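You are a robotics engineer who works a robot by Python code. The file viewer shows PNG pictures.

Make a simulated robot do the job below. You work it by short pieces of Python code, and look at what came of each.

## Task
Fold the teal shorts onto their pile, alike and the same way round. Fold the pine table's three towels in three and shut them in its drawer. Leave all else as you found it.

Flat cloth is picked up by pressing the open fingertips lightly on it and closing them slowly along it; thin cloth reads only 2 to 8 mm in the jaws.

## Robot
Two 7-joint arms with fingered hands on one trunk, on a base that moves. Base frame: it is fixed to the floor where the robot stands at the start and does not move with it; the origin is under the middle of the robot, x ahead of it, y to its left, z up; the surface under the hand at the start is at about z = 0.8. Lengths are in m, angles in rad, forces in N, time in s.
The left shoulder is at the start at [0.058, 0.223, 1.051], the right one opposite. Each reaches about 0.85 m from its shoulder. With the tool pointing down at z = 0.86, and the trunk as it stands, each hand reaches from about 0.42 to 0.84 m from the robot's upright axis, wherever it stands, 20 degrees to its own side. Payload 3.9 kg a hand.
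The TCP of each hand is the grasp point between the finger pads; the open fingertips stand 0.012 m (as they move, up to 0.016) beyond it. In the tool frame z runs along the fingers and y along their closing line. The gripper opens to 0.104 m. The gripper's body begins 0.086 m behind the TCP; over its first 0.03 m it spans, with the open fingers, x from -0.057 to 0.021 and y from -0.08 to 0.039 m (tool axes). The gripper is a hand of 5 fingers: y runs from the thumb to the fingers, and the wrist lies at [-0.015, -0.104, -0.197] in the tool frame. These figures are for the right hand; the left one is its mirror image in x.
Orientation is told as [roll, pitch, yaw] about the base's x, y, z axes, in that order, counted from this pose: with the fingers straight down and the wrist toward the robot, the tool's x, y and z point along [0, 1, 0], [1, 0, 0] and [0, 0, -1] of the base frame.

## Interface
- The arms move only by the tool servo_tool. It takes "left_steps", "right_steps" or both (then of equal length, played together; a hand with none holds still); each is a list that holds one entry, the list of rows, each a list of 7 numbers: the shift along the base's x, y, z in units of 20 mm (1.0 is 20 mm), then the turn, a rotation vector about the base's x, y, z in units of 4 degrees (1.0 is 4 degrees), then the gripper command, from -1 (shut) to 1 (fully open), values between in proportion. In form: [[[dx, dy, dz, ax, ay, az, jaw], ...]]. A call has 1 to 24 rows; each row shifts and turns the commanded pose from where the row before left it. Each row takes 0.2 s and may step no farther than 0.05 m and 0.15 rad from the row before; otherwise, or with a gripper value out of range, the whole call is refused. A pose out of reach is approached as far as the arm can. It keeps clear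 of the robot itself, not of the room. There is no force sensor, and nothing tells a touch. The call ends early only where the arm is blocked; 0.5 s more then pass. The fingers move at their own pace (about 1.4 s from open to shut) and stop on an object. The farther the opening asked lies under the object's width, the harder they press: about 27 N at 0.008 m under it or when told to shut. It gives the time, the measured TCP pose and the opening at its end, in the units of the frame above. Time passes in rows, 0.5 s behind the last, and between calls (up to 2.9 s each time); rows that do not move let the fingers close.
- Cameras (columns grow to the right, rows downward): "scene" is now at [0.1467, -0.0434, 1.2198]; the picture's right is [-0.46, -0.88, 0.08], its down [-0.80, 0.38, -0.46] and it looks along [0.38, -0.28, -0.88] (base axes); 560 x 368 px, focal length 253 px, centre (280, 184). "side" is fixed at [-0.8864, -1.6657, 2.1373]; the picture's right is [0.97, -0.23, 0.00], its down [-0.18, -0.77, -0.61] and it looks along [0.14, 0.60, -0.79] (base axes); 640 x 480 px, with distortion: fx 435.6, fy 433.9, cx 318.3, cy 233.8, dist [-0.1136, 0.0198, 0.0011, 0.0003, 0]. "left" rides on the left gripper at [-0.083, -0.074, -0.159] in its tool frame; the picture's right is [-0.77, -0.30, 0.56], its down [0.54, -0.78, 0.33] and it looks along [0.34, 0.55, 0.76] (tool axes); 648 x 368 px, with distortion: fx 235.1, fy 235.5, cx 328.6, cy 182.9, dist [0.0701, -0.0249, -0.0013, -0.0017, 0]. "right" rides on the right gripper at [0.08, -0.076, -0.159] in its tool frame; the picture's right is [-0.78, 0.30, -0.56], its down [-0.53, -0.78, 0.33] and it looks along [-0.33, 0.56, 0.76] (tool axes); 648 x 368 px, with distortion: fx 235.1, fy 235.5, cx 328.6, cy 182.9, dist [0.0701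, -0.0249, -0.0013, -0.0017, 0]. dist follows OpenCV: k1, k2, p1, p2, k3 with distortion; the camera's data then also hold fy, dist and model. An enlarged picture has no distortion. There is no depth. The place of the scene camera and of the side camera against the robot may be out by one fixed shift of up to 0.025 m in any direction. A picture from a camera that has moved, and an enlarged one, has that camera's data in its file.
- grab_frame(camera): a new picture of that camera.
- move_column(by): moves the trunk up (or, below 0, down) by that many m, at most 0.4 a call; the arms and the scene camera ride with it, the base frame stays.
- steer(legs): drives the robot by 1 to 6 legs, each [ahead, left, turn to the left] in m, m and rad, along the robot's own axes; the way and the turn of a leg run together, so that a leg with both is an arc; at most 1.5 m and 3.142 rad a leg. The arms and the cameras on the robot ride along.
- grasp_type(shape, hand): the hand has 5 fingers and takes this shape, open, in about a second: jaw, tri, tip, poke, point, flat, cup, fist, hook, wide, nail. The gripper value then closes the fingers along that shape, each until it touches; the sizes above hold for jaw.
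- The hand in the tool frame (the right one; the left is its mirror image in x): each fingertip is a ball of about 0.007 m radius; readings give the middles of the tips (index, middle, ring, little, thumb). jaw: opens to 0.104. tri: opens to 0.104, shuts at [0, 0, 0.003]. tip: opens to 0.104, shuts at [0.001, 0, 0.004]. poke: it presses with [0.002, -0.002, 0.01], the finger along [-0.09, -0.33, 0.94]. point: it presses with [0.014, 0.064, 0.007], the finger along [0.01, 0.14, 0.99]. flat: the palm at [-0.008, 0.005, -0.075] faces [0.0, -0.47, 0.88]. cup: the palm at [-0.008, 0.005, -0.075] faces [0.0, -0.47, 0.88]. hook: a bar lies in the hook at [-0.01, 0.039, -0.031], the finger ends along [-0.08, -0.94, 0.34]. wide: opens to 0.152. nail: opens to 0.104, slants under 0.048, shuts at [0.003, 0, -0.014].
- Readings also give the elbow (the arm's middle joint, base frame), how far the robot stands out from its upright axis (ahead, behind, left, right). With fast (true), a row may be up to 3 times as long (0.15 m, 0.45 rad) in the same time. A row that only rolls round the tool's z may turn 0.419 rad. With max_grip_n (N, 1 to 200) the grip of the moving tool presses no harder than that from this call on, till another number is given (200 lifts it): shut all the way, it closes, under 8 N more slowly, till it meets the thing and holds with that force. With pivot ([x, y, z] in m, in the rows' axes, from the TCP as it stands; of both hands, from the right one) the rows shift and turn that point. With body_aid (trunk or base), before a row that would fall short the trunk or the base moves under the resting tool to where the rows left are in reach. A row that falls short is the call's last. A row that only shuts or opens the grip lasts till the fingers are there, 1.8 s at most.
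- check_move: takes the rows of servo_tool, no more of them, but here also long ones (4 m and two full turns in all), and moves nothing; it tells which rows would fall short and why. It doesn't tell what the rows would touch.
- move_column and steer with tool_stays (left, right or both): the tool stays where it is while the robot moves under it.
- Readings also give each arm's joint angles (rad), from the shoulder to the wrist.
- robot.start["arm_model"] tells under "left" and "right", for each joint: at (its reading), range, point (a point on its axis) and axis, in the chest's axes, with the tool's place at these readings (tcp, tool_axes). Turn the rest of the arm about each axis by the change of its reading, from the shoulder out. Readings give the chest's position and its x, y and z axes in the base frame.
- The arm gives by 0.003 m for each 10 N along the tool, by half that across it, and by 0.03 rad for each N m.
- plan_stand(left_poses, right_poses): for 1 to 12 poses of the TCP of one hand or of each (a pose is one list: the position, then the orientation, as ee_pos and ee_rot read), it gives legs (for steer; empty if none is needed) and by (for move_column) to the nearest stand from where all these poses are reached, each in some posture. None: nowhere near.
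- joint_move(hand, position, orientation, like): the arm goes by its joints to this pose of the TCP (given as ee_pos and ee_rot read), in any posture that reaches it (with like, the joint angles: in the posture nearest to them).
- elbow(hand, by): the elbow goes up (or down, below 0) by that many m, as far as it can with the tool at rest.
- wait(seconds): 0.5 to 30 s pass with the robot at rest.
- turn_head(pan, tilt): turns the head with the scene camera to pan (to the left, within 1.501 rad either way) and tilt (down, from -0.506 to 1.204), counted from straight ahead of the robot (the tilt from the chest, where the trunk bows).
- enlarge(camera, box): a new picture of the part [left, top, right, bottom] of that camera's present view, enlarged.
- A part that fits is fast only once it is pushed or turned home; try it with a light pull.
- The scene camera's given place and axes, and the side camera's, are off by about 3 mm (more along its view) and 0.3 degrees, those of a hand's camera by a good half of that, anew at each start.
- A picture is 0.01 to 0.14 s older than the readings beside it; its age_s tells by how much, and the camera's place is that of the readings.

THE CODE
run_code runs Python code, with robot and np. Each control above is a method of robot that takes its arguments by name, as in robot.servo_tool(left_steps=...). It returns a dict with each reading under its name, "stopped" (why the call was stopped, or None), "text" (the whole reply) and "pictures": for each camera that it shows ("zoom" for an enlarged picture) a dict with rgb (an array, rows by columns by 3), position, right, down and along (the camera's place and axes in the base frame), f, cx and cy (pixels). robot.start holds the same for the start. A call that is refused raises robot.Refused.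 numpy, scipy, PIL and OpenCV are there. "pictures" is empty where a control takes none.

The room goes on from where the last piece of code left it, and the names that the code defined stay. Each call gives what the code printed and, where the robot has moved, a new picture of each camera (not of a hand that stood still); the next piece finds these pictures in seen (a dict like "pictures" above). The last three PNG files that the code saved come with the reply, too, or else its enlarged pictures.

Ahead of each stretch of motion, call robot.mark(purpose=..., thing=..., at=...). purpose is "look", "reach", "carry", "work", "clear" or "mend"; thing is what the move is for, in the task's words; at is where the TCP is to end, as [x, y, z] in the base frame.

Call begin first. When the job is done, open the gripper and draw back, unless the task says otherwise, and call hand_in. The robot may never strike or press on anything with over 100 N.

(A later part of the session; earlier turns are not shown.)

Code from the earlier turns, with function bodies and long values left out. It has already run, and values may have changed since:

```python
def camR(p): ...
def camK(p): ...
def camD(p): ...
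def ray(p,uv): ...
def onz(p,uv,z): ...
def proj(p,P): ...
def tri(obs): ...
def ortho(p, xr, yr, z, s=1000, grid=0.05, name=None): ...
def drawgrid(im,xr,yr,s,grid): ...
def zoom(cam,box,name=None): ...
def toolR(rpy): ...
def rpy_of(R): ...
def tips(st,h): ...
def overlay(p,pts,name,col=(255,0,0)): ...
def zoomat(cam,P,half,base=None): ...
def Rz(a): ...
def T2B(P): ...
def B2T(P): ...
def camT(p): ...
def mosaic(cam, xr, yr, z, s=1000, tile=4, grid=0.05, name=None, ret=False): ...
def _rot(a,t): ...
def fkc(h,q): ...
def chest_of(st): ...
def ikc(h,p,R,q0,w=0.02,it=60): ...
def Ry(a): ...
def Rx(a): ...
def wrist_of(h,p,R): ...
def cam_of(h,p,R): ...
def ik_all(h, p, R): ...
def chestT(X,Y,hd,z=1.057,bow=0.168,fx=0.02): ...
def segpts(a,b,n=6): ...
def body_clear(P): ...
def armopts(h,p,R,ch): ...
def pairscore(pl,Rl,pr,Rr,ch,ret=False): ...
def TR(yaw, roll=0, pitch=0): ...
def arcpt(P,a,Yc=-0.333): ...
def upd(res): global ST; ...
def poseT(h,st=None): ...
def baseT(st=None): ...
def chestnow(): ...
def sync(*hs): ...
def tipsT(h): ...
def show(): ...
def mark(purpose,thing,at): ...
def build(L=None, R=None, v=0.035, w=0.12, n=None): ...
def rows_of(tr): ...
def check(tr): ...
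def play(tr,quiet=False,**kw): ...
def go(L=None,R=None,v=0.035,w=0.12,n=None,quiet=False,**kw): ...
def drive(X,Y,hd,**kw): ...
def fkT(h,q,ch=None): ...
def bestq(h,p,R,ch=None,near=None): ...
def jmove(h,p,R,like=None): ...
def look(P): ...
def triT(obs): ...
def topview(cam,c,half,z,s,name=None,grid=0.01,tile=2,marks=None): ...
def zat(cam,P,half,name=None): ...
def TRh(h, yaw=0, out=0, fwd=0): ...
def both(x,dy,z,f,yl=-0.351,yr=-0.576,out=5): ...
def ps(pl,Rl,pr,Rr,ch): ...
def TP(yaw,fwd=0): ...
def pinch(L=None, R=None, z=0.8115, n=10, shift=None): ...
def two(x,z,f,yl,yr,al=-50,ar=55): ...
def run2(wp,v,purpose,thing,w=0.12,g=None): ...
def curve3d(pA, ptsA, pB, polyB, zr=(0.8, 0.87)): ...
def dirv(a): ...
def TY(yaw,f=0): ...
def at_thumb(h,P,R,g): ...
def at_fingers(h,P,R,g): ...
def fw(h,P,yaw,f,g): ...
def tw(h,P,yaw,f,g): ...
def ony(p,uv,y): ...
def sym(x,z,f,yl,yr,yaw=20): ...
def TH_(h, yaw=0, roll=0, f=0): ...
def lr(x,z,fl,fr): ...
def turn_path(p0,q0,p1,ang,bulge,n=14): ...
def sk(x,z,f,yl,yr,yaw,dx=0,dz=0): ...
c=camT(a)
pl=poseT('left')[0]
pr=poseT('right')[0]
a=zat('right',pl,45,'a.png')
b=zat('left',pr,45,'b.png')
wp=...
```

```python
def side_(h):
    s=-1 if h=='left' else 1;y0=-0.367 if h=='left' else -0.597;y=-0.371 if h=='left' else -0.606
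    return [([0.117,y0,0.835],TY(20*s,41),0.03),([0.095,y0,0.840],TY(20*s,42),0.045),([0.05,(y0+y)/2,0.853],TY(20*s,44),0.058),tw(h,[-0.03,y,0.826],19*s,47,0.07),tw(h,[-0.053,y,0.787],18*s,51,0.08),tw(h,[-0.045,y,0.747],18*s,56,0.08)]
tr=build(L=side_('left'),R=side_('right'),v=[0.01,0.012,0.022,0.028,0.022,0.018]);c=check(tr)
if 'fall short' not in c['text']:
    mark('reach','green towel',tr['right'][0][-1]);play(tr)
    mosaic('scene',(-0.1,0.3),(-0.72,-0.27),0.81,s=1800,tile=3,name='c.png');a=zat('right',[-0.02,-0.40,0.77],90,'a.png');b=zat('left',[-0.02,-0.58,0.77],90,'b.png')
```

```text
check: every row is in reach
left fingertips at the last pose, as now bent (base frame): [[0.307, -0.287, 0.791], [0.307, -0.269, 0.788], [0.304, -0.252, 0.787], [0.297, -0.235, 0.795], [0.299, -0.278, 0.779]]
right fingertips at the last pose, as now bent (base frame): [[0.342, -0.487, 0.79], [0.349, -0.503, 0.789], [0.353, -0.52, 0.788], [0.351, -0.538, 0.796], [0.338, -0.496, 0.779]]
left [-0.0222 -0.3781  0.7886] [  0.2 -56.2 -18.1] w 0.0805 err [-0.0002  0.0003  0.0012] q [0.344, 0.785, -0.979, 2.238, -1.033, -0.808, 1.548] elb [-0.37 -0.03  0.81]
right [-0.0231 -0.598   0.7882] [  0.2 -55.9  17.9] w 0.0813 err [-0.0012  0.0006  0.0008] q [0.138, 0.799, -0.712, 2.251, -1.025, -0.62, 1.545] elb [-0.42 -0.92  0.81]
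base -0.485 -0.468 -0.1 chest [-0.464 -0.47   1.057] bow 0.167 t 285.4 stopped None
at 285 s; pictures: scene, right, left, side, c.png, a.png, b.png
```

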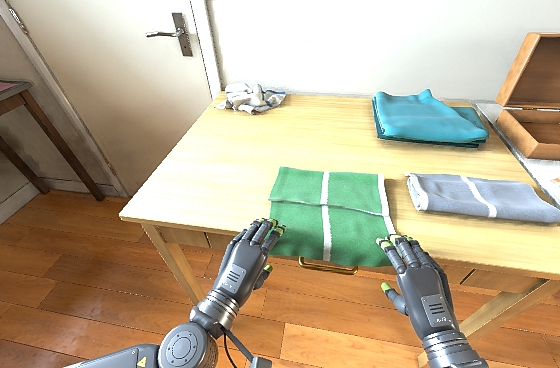

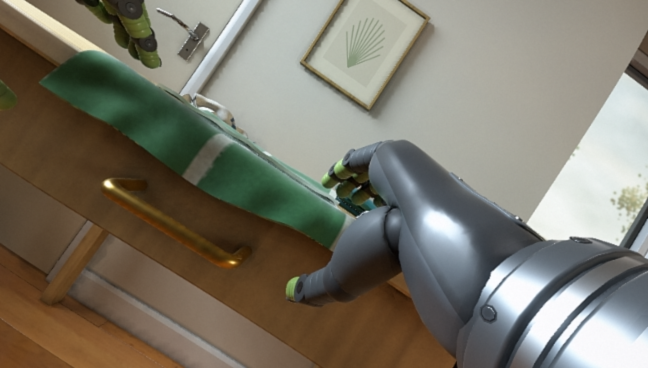

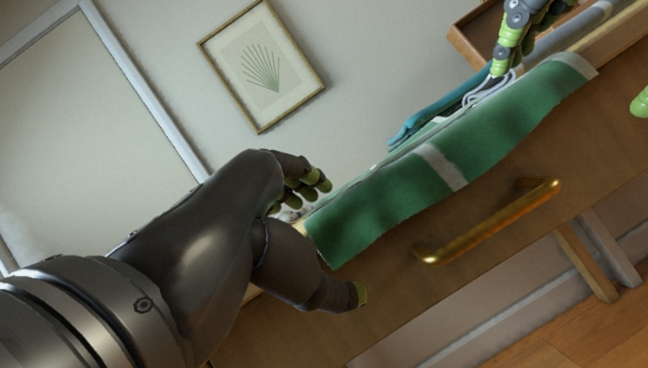

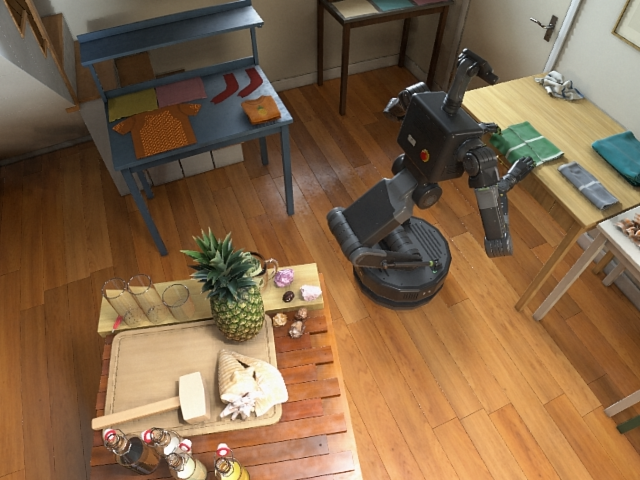

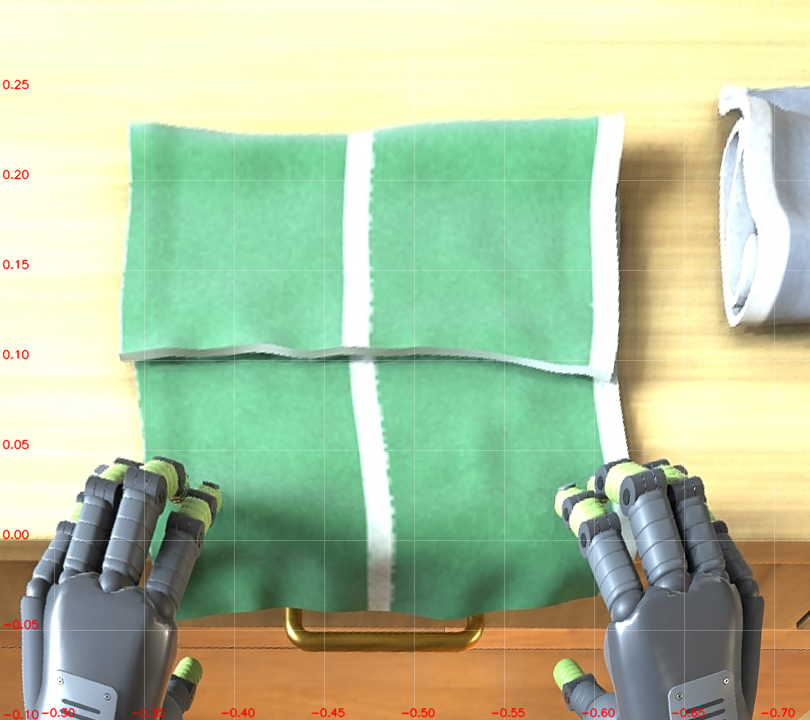

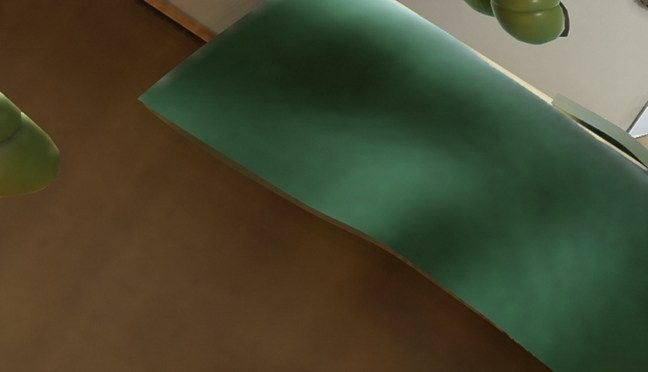

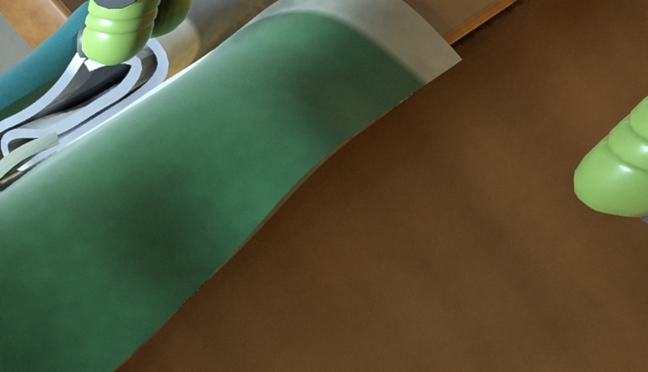

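```python
pl=robot.grab_frame(camera='left')['pictures']['left'];pr=robot.grab_frame(camera='right')['pictures']['right'];psn=zoom('scene',[250,200,420,312])
print('Lcorner',triT([(a,(139,99)),(pl,(333,270))]))
print('Rcorner',triT([(b,(461,61)),(psn,(488,224))]))
print('stripe',triT([(pl,(460,188)),(pr,(190,181))]))
ha=zat('right',[-0.02,-0.485,0.72],110,'a.png');hb=zat('left',[-0.02,-0.485,0.72],110,'b.png')
```

```text
Lcorner (array([-0.0256, -0.363 ,  0.7656]), [array([ 0.3, -0.4]), array([0.1, 0.1])])
Rcorner (array([-0.0131, -0.6244,  0.7765]), [array([-0.2,  0.1]), array([ 0. , -0.1])])
stripe (array([-0.0146, -0.4859,  0.7615]), [array([-0.1, -0.1]), array([-0.1,  0.1])])
at 285 s; pictures: a.png, b.png
```

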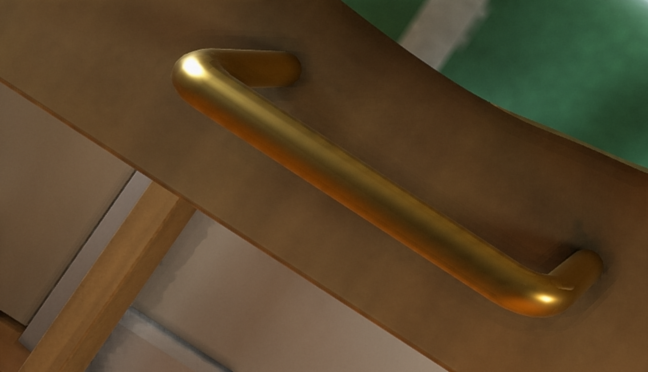

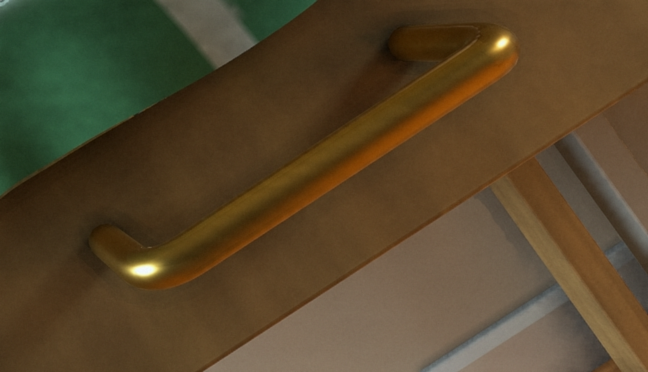

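```python
print('Lroot',triT([(ha,(287,69)),(hb,(106,243))]))
print('Rroot',triT([(ha,(585,267)),(hb,(402,44))]))
print('Lbend',triT([(ha,(199,73)),(hb,(145,265))]))
print('Rbend',triT([(ha,(541,291)),(hb,(494,48))]))
def onx(c,uv,x):
    p0=onz(c,uv,0.0);p1=onz(c,uv,0.5);return p0+(p1-p0)*(x-p0[0])/(p1[0]-p0[0])
for x in (0.01,0.02): print([onx(camT(ha),uv,x).round(3) for uv in [(0,78),(450,372)]],[onx(camT(hb),uv,x).round(3) for uv in [(205,372),(648,80)]])
```

```text
Lroot (array([ 0.0274, -0.4331,  0.7222]), [array([-1.2,  1.1]), array([-0.9, -1.3])])
Rroot (array([ 0.0277, -0.5511,  0.7221]), [array([ 0.8, -1. ]), array([0.9, 0.9])])
Lbend (array([-0.0075, -0.4346,  0.723 ]), [array([ 3.3, -2.9]), array([2.5, 3.2])])
Rbend (array([-0.0096, -0.5483,  0.723 ]), [array([-1.8,  2.5]), array([-2.6, -2.1])])
[array([ 0.01 , -0.375,  0.68 ]), array([ 0.01 , -0.537,  0.68 ])] [array([ 0.01 , -0.434,  0.679]), array([ 0.01 , -0.594,  0.68 ])]
[array([ 0.02 , -0.366,  0.674]), array([ 0.02 , -0.535,  0.673])] [array([ 0.02 , -0.435,  0.673]), array([ 0.02 , -0.602,  0.674])]
at 285 s; pictures: none, as the robot has not moved
```

```python
print([onx(camT(b),uv,-0.004).round(4) for uv in [(455,43),(513,0)]],[onx(camT(a),uv,-0.004).round(4) for uv in [(147,0),(208,42)]])
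rb=zat('right',[-0.013,-0.58,0.775],50,'a.png');zoom('scene',[250,200,420,312],'c.png');rl=zat('left',[-0.013,-0.59,0.775],45,'b.png')
```

```text
[array([-0.004 , -0.6357,  0.7788]), array([-0.004 , -0.6519,  0.7796])] [array([-0.004 , -0.3272,  0.7795]), array([-0.004 , -0.3437,  0.7792])]
at 285 s; pictures: a.png, c.png, b.png
```

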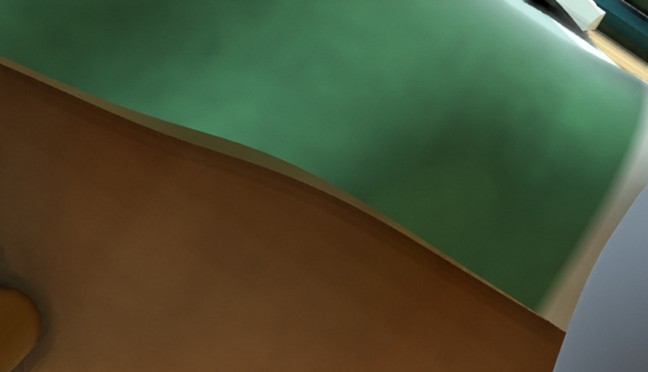

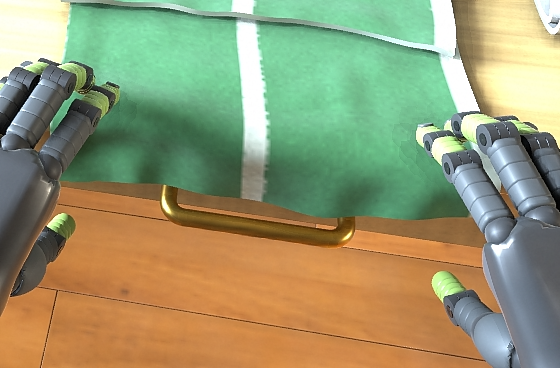

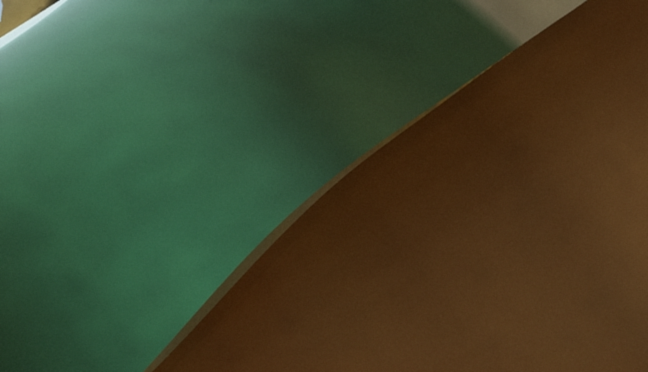

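```python
print(triT([(rb,(537,312)),(rl,(519,48))]))
psn=zoom('scene',[250,200,420,312])
curve3d(rl,[(519,48),(440,103),(350,166),(270,235),(150,368)],psn,[(490,215),(468,217),(420,219),(370,219),(320,217),(280,207),(250,201)],zr=(0.74,0.80))
```

```text
(array([-0.0169, -0.6115,  0.7773]), [array([-0.7,  1.4]), array([-1.6, -1.2])])
(519, 48) [-0.0071 -0.6217  0.7751] 0.4
(440, 103) [-0.0102 -0.6079  0.7756] 1.0
(350, 166) [-0.0136 -0.5927  0.776 ] 1.0
(270, 235) [-0.0163 -0.579   0.7751] 0.3
(150, 368) [-0.0166 -0.56    0.7704] 0.4
at 285 s; pictures: 663_zoom.png
```

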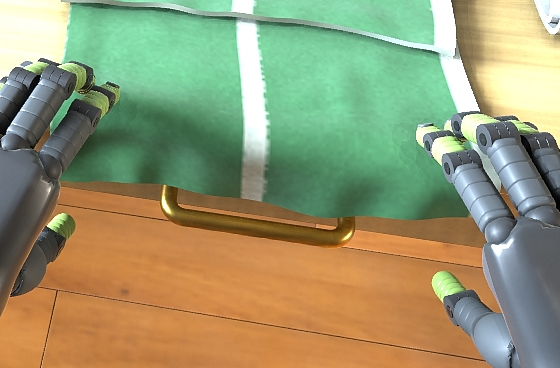

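```python
yl,yr=-0.376,-0.606
L=[tw('left',P,-18,56,g) for P,g in [([-0.014,yl,0.747],0.078),([-0.016,yl,0.761],0.064),([-0.021,yl,0.774],0.05),([-0.026,yl,0.790],0.027),([-0.027,yl,0.806],0.0)]]
R=[tw('right',P,18,56,g) for P,g in [([-0.007,yr,0.756],0.072),([-0.006,yr,0.768],0.058),([-0.014,yr,0.778],0.046),([-0.017,yr,0.791],0.026),([-0.016,yr,0.806],0.0)]]
mark('reach','green towel',R[-1][0]);go(L=L,R=R,v=[0.013,0.007,0.007,0.007,0.006])
zat('right',poseT('left')[0],60,'a.png');zat('left',poseT('right')[0],60,'b.png');zoom('scene',[230,170,440,308],'c.png')
```

```text
left [-0.0253 -0.3767  0.8144] [  0.1 -56.  -18. ] w 0.0248 err [-0.     -0.0001  0.0012] q [0.375, 0.81, -0.972, 2.318, -0.929, -0.846, 1.463] elb [-0.36 -0.02  0.82]
right [-0.0146 -0.6053  0.8143] [  0.1 -55.8  17.9] w 0.0058 err [-0.0004  0.0002  0.0011] q [0.206, 0.852, -0.71, 2.304, -0.881, -0.656, 1.475] elb [-0.4  -0.93  0.83]
base -0.485 -0.468 -0.1 chest [-0.464 -0.47   1.057] bow 0.167 t 287.9 stopped None
at 289 s; pictures: scene, right, left, side, a.png, b.png, c.png
```

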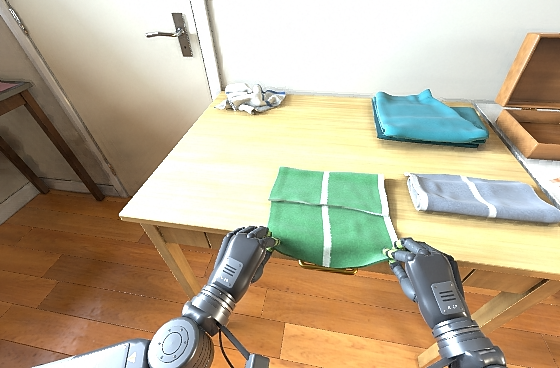

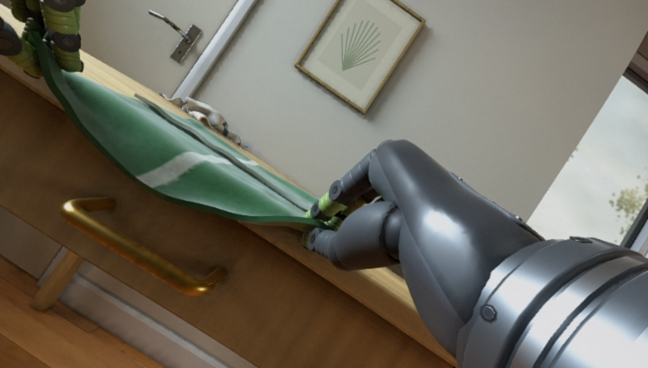

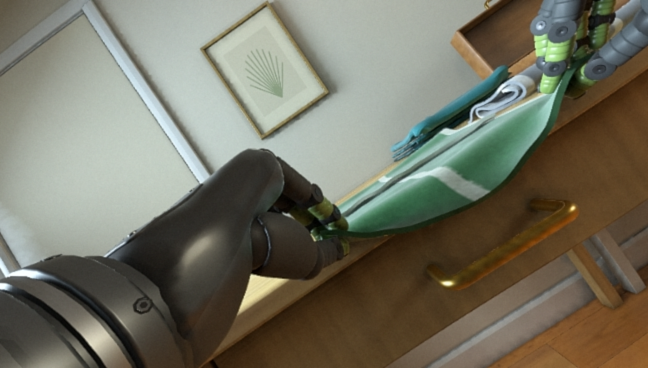

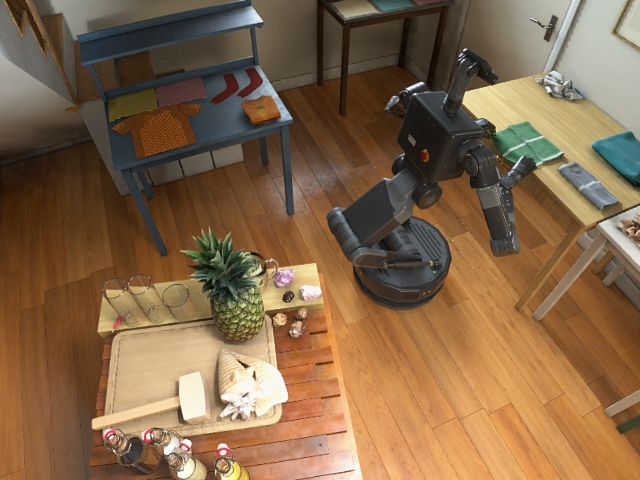

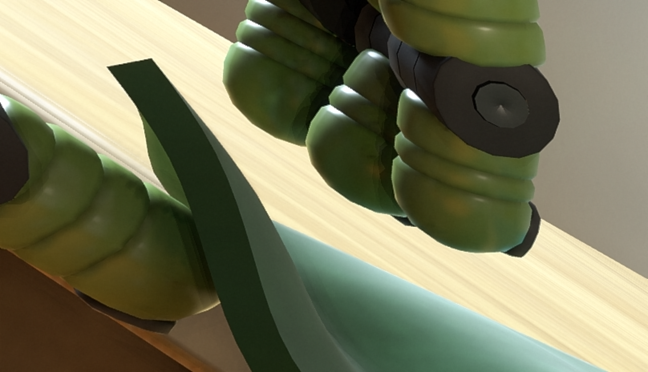

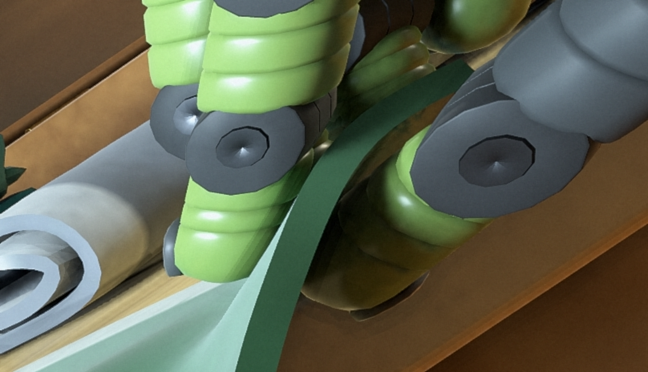

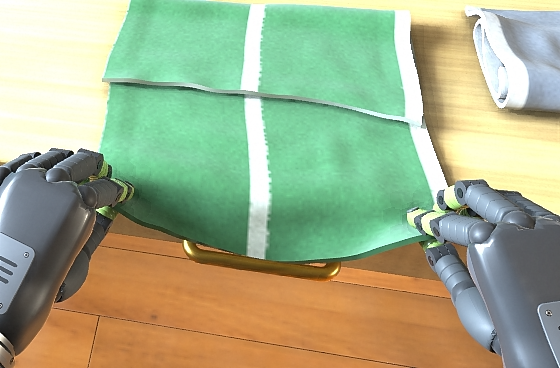

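```python
upd(robot.wait(seconds=0.5));show();print(tipsT('left'),tipsT('right'));zat('right',poseT('left')[0],60,'a.png');zat('left',poseT('left')[0],80,'b.png')
```

```text
left [-0.0252 -0.3769  0.8144] [  0.2 -56.  -18.1] w 0.0 err [ 0.     -0.0003  0.0012] q [0.375, 0.808, -0.972, 2.316, -0.929, -0.846, 1.463] elb [-0.36 -0.02  0.82]
right [-0.0145 -0.6051  0.8143] [  0.1 -55.8  17.9] w 0.0 err [-0.0002  0.0003  0.0011] q [0.206, 0.85, -0.71, 2.302, -0.883, -0.656, 1.475] elb [-0.4  -0.93  0.83]
base -0.485 -0.468 -0.1 chest [-0.464 -0.47   1.057] bow 0.167 t 289.6 stopped None
[[-0.0234 -0.3849  0.8123]
 [-0.0182 -0.3649  0.8124]
 [-0.0163 -0.3503  0.815 ]
 [-0.0214 -0.3337  0.8222]
 [-0.0271 -0.3752  0.8047]] [[-0.0116 -0.5962  0.8143]
 [-0.0049 -0.6123  0.8154]
 [-0.0057 -0.6321  0.8144]
 [-0.0095 -0.6482  0.8228]
 [-0.0178 -0.6042  0.8032]]
at 290 s; pictures: scene, side, a.png, b.png
```

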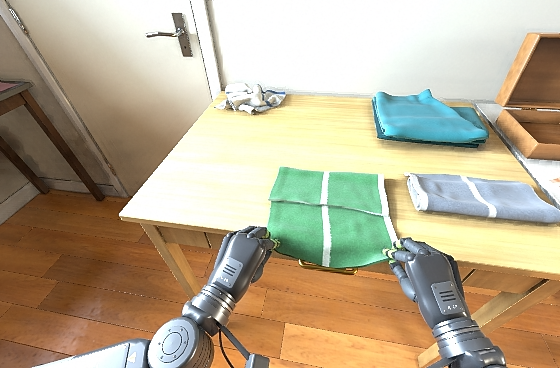

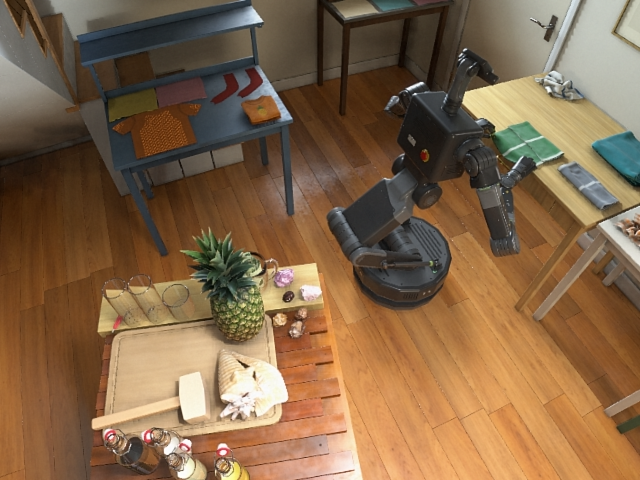

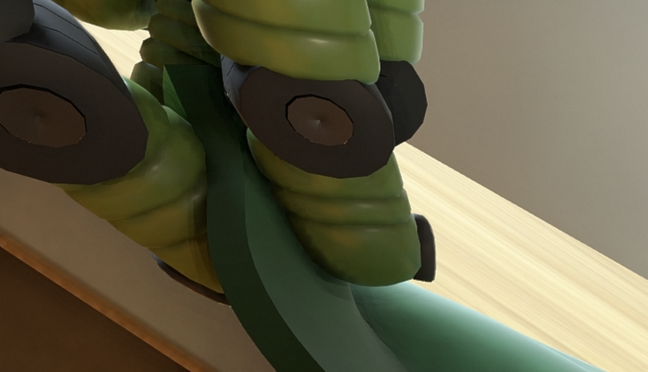

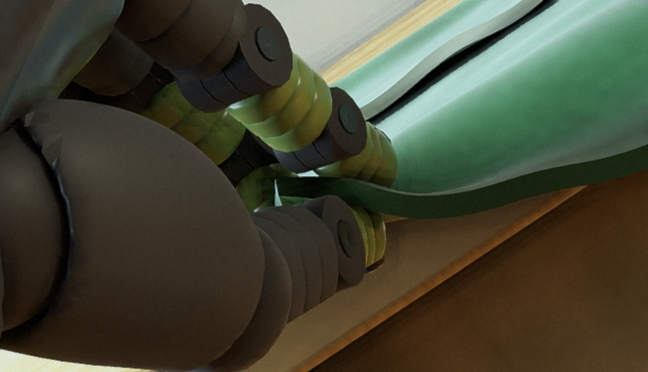

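```python
wp=[sk(-0.012,0.834,50,-0.374,-0.604,19,-0.005),sk(0.022,0.874,36,-0.371,-0.601,20,-0.003,0.003),sk(0.085,0.906,18,-0.367,-0.597,22,0,0.005),sk(0.142,0.886,2,-0.364,-0.594,23,0.003,0.003),sk(0.181,0.846,-14,-0.363,-0.593,24,0.005)]
run2(wp,[0.012,0.018,0.02,0.02,0.014],'work','green towel')
mosaic('scene',(0.0,0.3),(-0.72,-0.27),0.82,s=1800,tile=3,name='b.png');zat('side',[0.15,-0.5,0.82],50,'c.png')
```

```text
check: every row is in reach
left fingertips at the last pose, as now bent (base frame): [[0.501, -0.234, 0.843], [0.504, -0.214, 0.843], [0.509, -0.2, 0.847], [0.516, -0.186, 0.858], [0.492, -0.224, 0.846]]
right fingertips at the last pose, as now bent (base frame): [[0.53, -0.447, 0.842], [0.541, -0.461, 0.841], [0.548, -0.478, 0.847], [0.56, -0.487, 0.858], [0.522, -0.46, 0.846]]
left [ 0.1865 -0.3636  0.8464] [  0.   14.2 -23.9] w 0.0 err [ 0.0005 -0.0006  0.0004] q [1.534, 0.288, -1.066, 1.012, 1.077, -1.436, 0.201] elb [-0.11 -0.17  1.  ]
right [ 0.1762 -0.5924  0.8465] [ 0.  13.9 23.9] w 0.0 err [0.0002 0.0006 0.0005] q [1.511, 0.344, -1.054, 1.1, 1.079, -1.452, 0.216] elb [-0.12 -0.79  0.99]
base -0.485 -0.468 -0.1 chest [-0.46  -0.47   1.057] bow 0.17 t 293.5 stopped None
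at 294 s; pictures: scene, right, left, side, b.png, c.png
```

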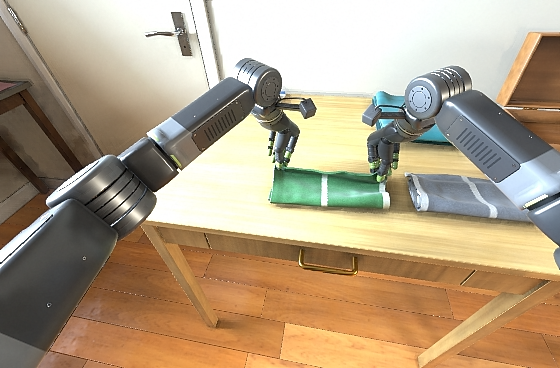

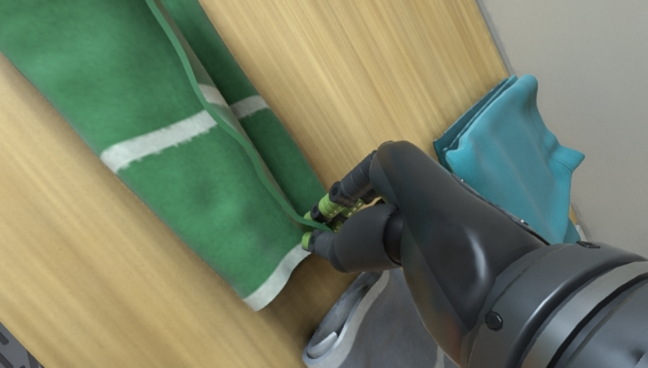

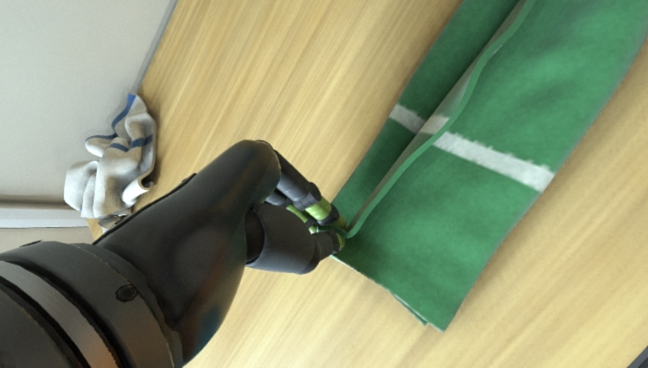

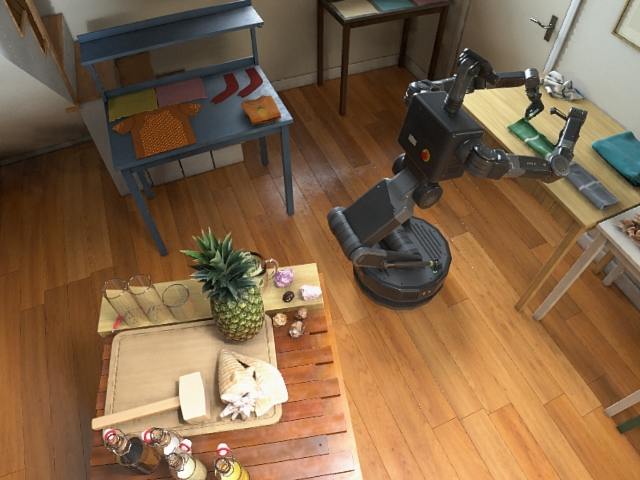

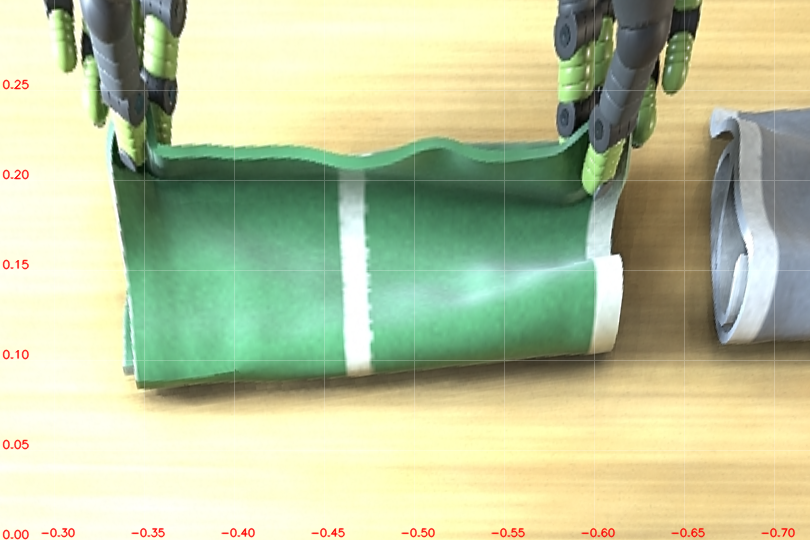

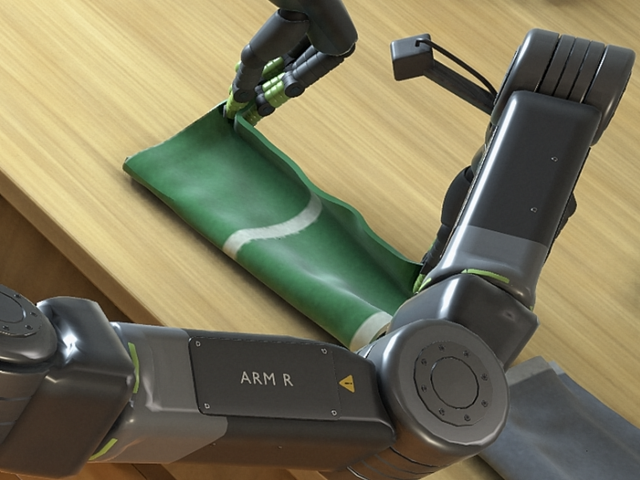

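```python
a=zat('right',[0.125,-0.61,0.825],70,'a.png');b=zat('scene',[0.125,-0.6,0.825],30,'b.png');c_=zat('left',[0.12,-0.34,0.82],70,'c.png')
```

```text
at 294 s; pictures: a.png, b.png, c.png
```

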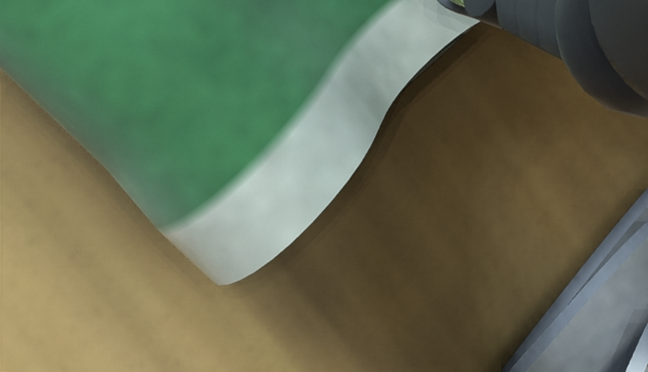

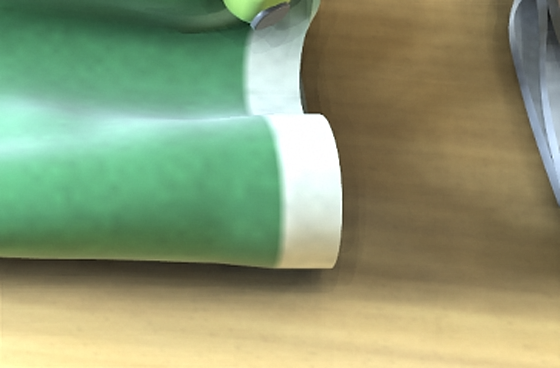

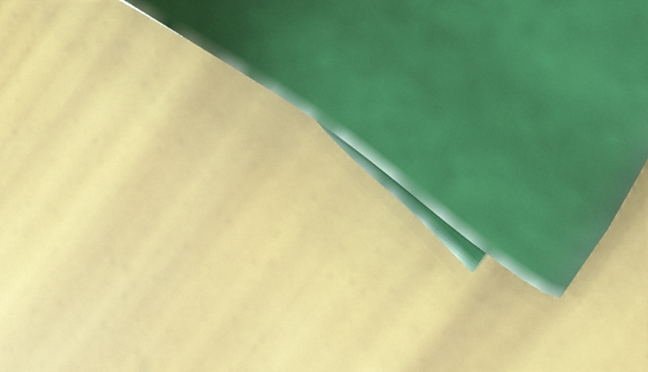

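```python
curve3d(b,[(335,268),(342,220),(340,170),(333,130),(322,114),(302,90),(304,50)],a,[(222,285),(250,277),(290,247),(330,205),(362,163),(385,118),(400,90),(440,50),(480,20)],zr=(0.80,0.87))
print(triT([(a,(165,232)),(b,(277,268))]))
```

```text
(335, 268) [ 0.1044 -0.6101  0.821 ] 7.3
(342, 220) [ 0.1304 -0.6176  0.811 ] 0.2
(340, 170) [ 0.1155 -0.6071  0.843 ] 9.1
(333, 130) [ 0.1152 -0.6022  0.856 ] 13.5
(322, 114) [ 0.115  -0.5984  0.861 ] 2.6
(302, 90) [ 0.1344 -0.599   0.85  ] 0.5
(304, 50) [ 0.1265 -0.5936  0.87  ] 4.1
(array([ 0.1028, -0.5974,  0.8207]), [array([-2.8, -3.5]), array([ 3.3, -0.3])])
at 294 s; pictures: none, as the robot has not moved
```

```python
s_=zat('side',[0.125,-0.59,0.825],22,'a.png');l_=zoom('left',[400,0,648,140],'c.png')
for z in (0.83,0.84,0.85): print(z,onz(camT(b),(270,117),z).round(3),proj(camT(s_),onz(camT(b),(270,117),z)[None]).round())
```

```text
0.83 [ 0.145 -0.597  0.83 ] [[396. 239.]]
0.84 [ 0.134 -0.594  0.84 ] [[377. 219.]]
0.85 [ 0.124 -0.59   0.85 ] [[358. 198.]]
at 294 s; pictures: a.png, c.png
```

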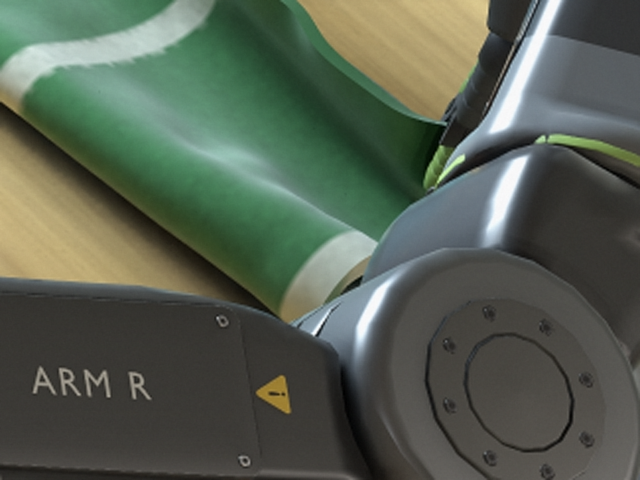

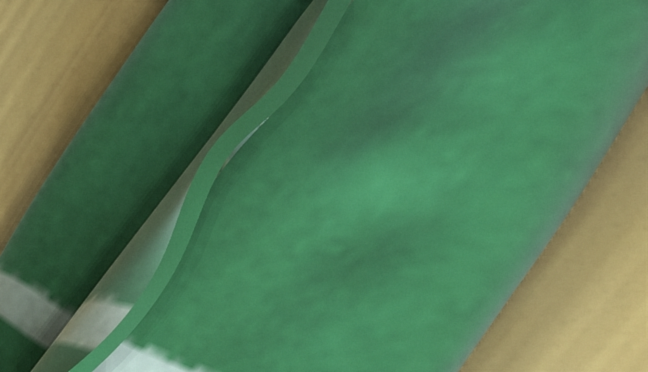

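```python
wp=[sk(0.203,0.848,-10,-0.363,-0.593,24,0.003),sk(0.231,0.849,-4,-0.363,-0.593,24,0.003),sk(0.245,0.87,2,-0.36,-0.593,24,0.002),sk(0.22,0.96,12,-0.30,-0.56,22,0.0)]
run2(wp,[0.008,0.012,0.016,0.035],'clear','green towel',g=[0.045,0.055,0.06,0.06])
mosaic('scene',(0.0,0.3),(-0.72,-0.27),0.82,s=1800,tile=3,name='b.png');zat('side',[0.15,-0.5,0.82],50,'c.png')
```

```text
check: every row is in reach
left fingertips at the last pose, as now bent (base frame): [[0.526, -0.164, 0.957], [0.528, -0.146, 0.957], [0.53, -0.132, 0.961], [0.532, -0.117, 0.973], [0.517, -0.155, 0.956]]
right fingertips at the last pose, as now bent (base frame): [[0.569, -0.406, 0.957], [0.579, -0.42, 0.958], [0.585, -0.438, 0.961], [0.592, -0.45, 0.973], [0.56, -0.418, 0.954]]
left [ 0.2194 -0.2995  0.9611] [  0.1 -12.  -22.1] w 0.0611 err [-0.0006  0.0005  0.0011] q [1.532, 0.567, -0.93, 1.335, 1.042, -1.199, 0.241] elb [-0.14 -0.09  1.01]
right [ 0.219  -0.5589  0.9616] [ -0.1 -11.8  22.3] w 0.0578 err [-0.001   0.0011  0.0016] q [1.56, 0.4, -0.972, 1.302, 0.937, -1.223, 0.368] elb [-0.12 -0.81  1.01]
base -0.485 -0.468 -0.1 chest [-0.461 -0.47   1.058] bow 0.168 t 297.1 stopped None
at 297 s; pictures: scene, right, left, side, b.png, c.png
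```

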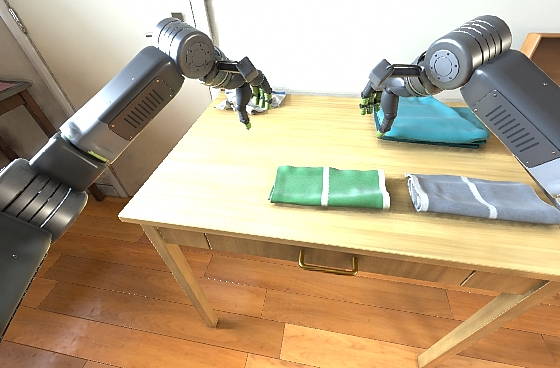

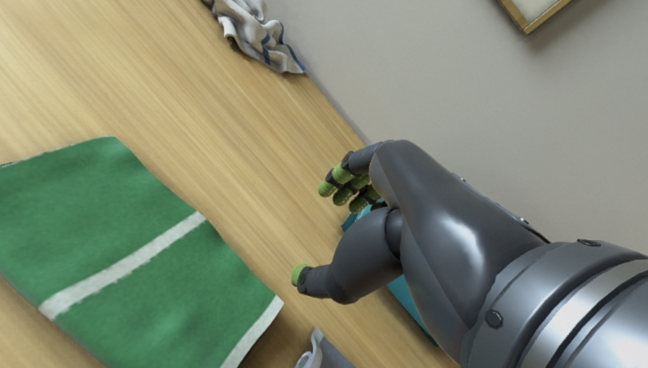

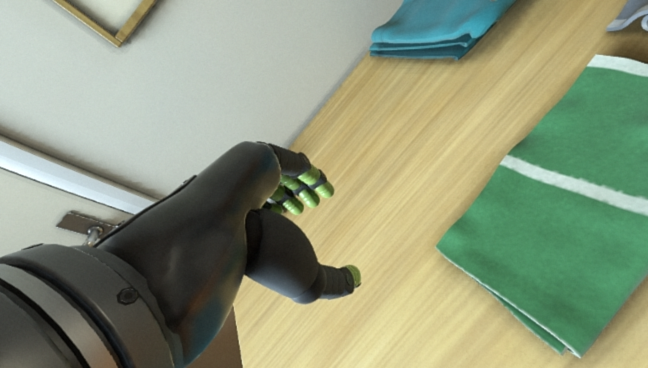

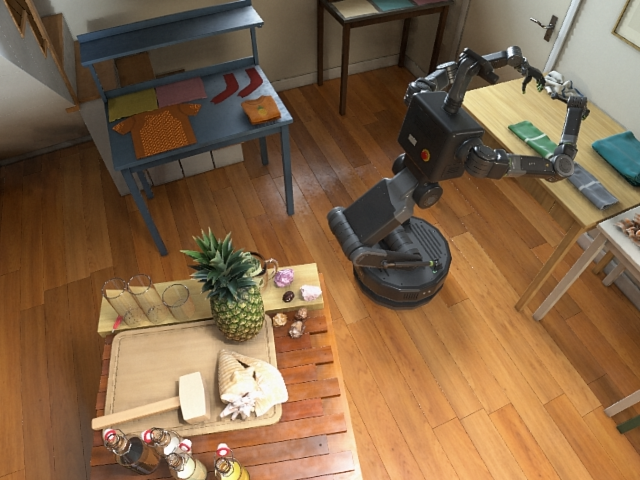

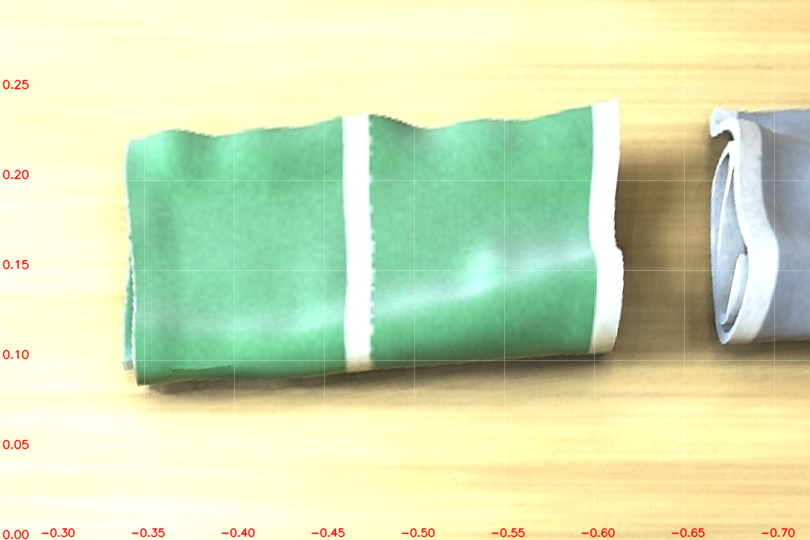

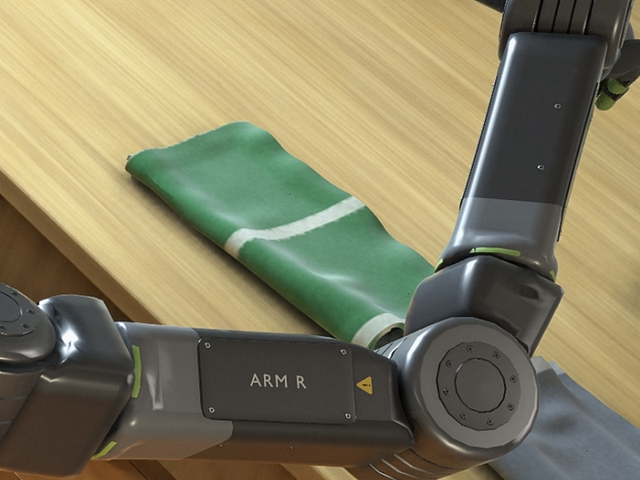

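```python
W0=[0.6,-0.15,0.83]
wa=zat('side',W0,32,'a.png');wb=zat('scene',W0,36,'b.png');wc=zat('right',W0,60,'c.png')
```

```text
at 297 s; pictures: a.png, b.png, c.png
```

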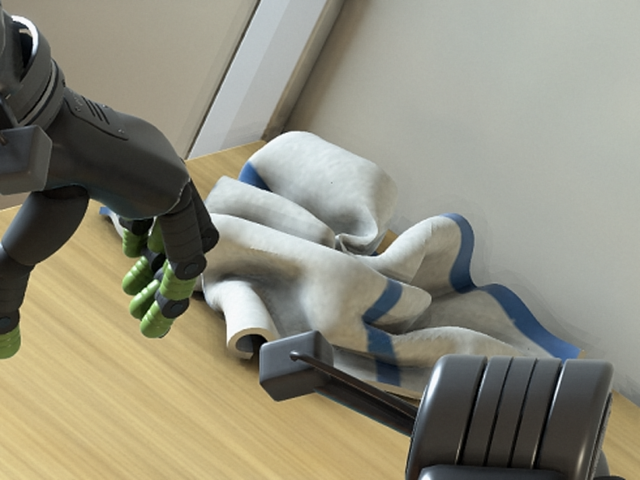

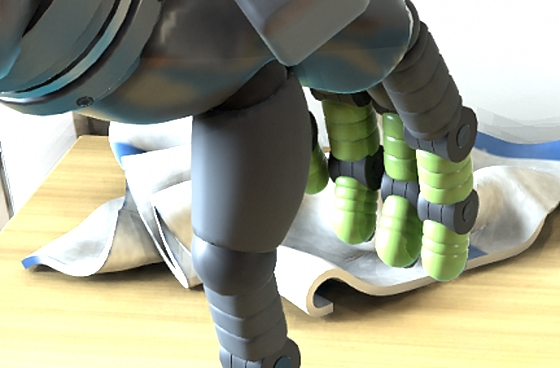

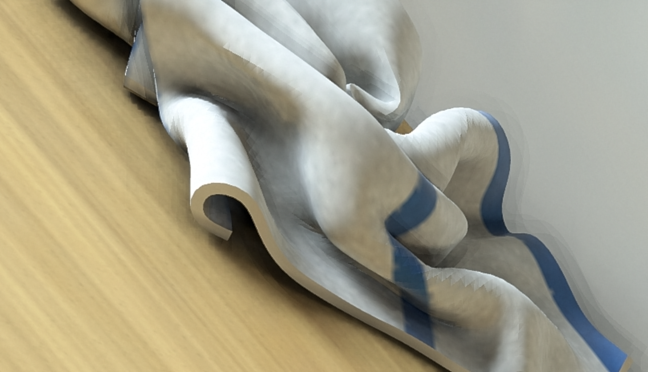

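```python
mark('reach','white towel',[0.445,-0.07,0.96]);drive(-0.26,-0.24,0)
wa=zat('side',W0,32,'a.png');wb=zat('scene',W0,48,'b.png');wc=zat('right',W0,100,'c.png')
```

```text
left [ 0.4452 -0.0739  0.9612] [  0.1 -12.  -22.3] w 0.0612 err [0. 0. 0.] q [1.532, 0.567, -0.929, 1.335, 1.042, -1.199, 0.241] elb [0.08 0.14 1.01]
right [ 0.4435 -0.3326  0.9623] [  0.  -11.8  21.7] w 0.0578 err [0. 0. 0.] q [1.562, 0.398, -0.974, 1.306, 0.93, -1.227, 0.379] elb [ 0.1  -0.58  1.01]
base -0.26 -0.244 -0.3 chest [-0.236 -0.242  1.058] bow 0.168 t 299.9 stopped None
at 300 s; pictures: scene, right, left, side, a.png, b.png, c.png
```

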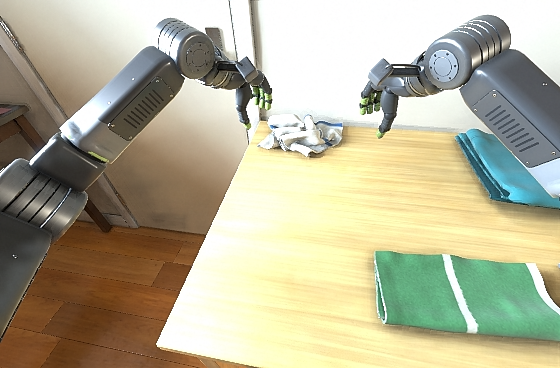

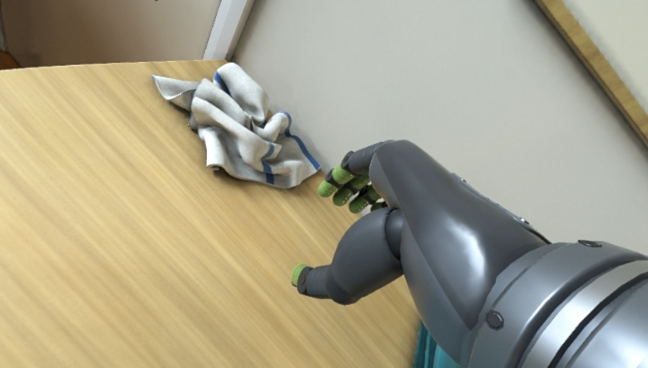

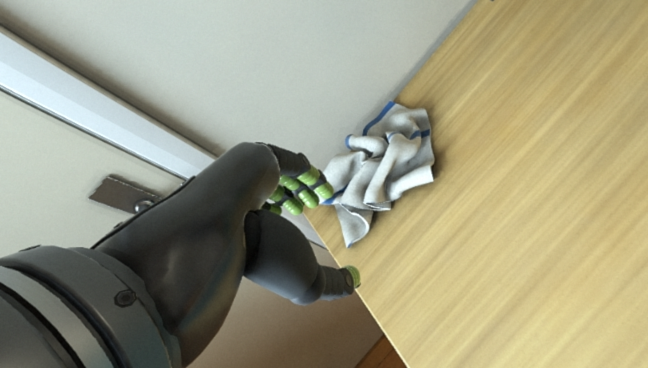

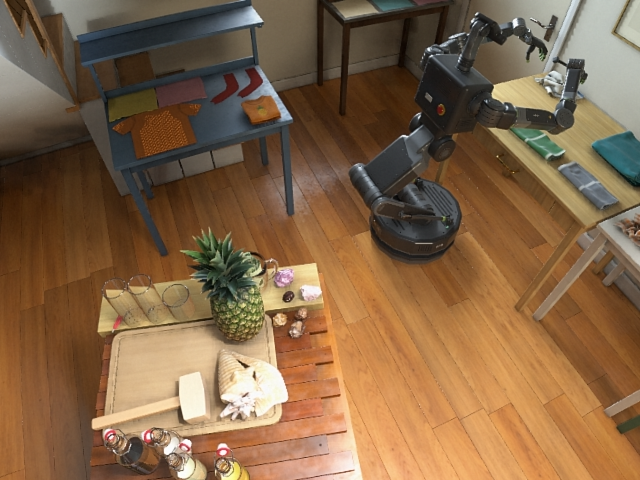

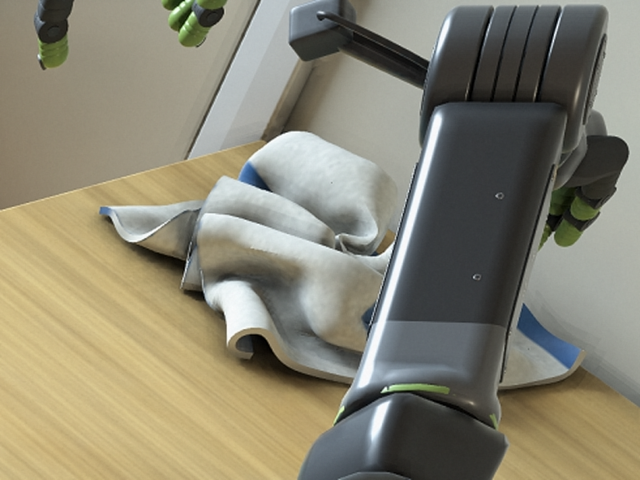

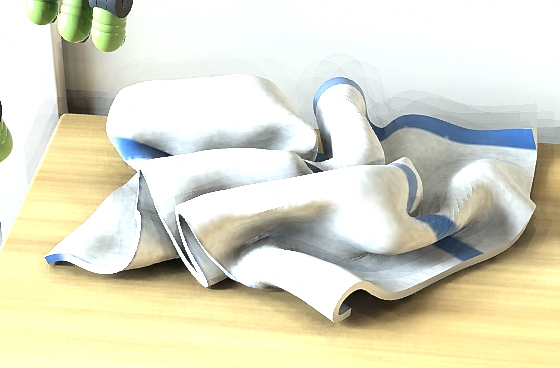

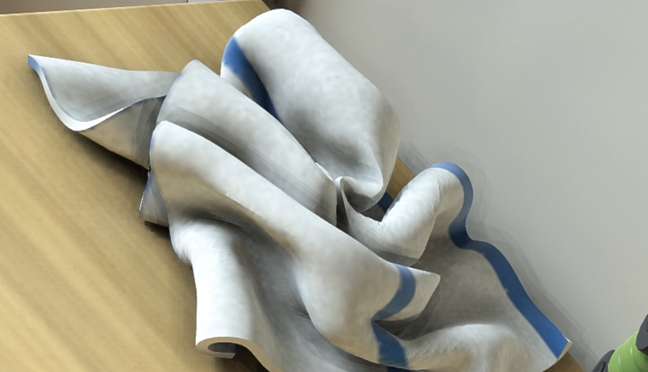

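```python
wl=zat('left',W0,110,'a.png');wr=zat('right',[0.6,-0.17,0.82],125,'b.png')
P=triT([(wa,(250,357)),(wb,(337,322))]);print(P)
wd=zat('right',P[0]+[0.01,0,0.01],45,'c.png')
```

```text
(array([ 0.5308, -0.1875,  0.7939]), [array([ 1.3, -1. ]), array([-0.3,  1.9])])
at 300 s; pictures: a.png, b.png, c.png
```

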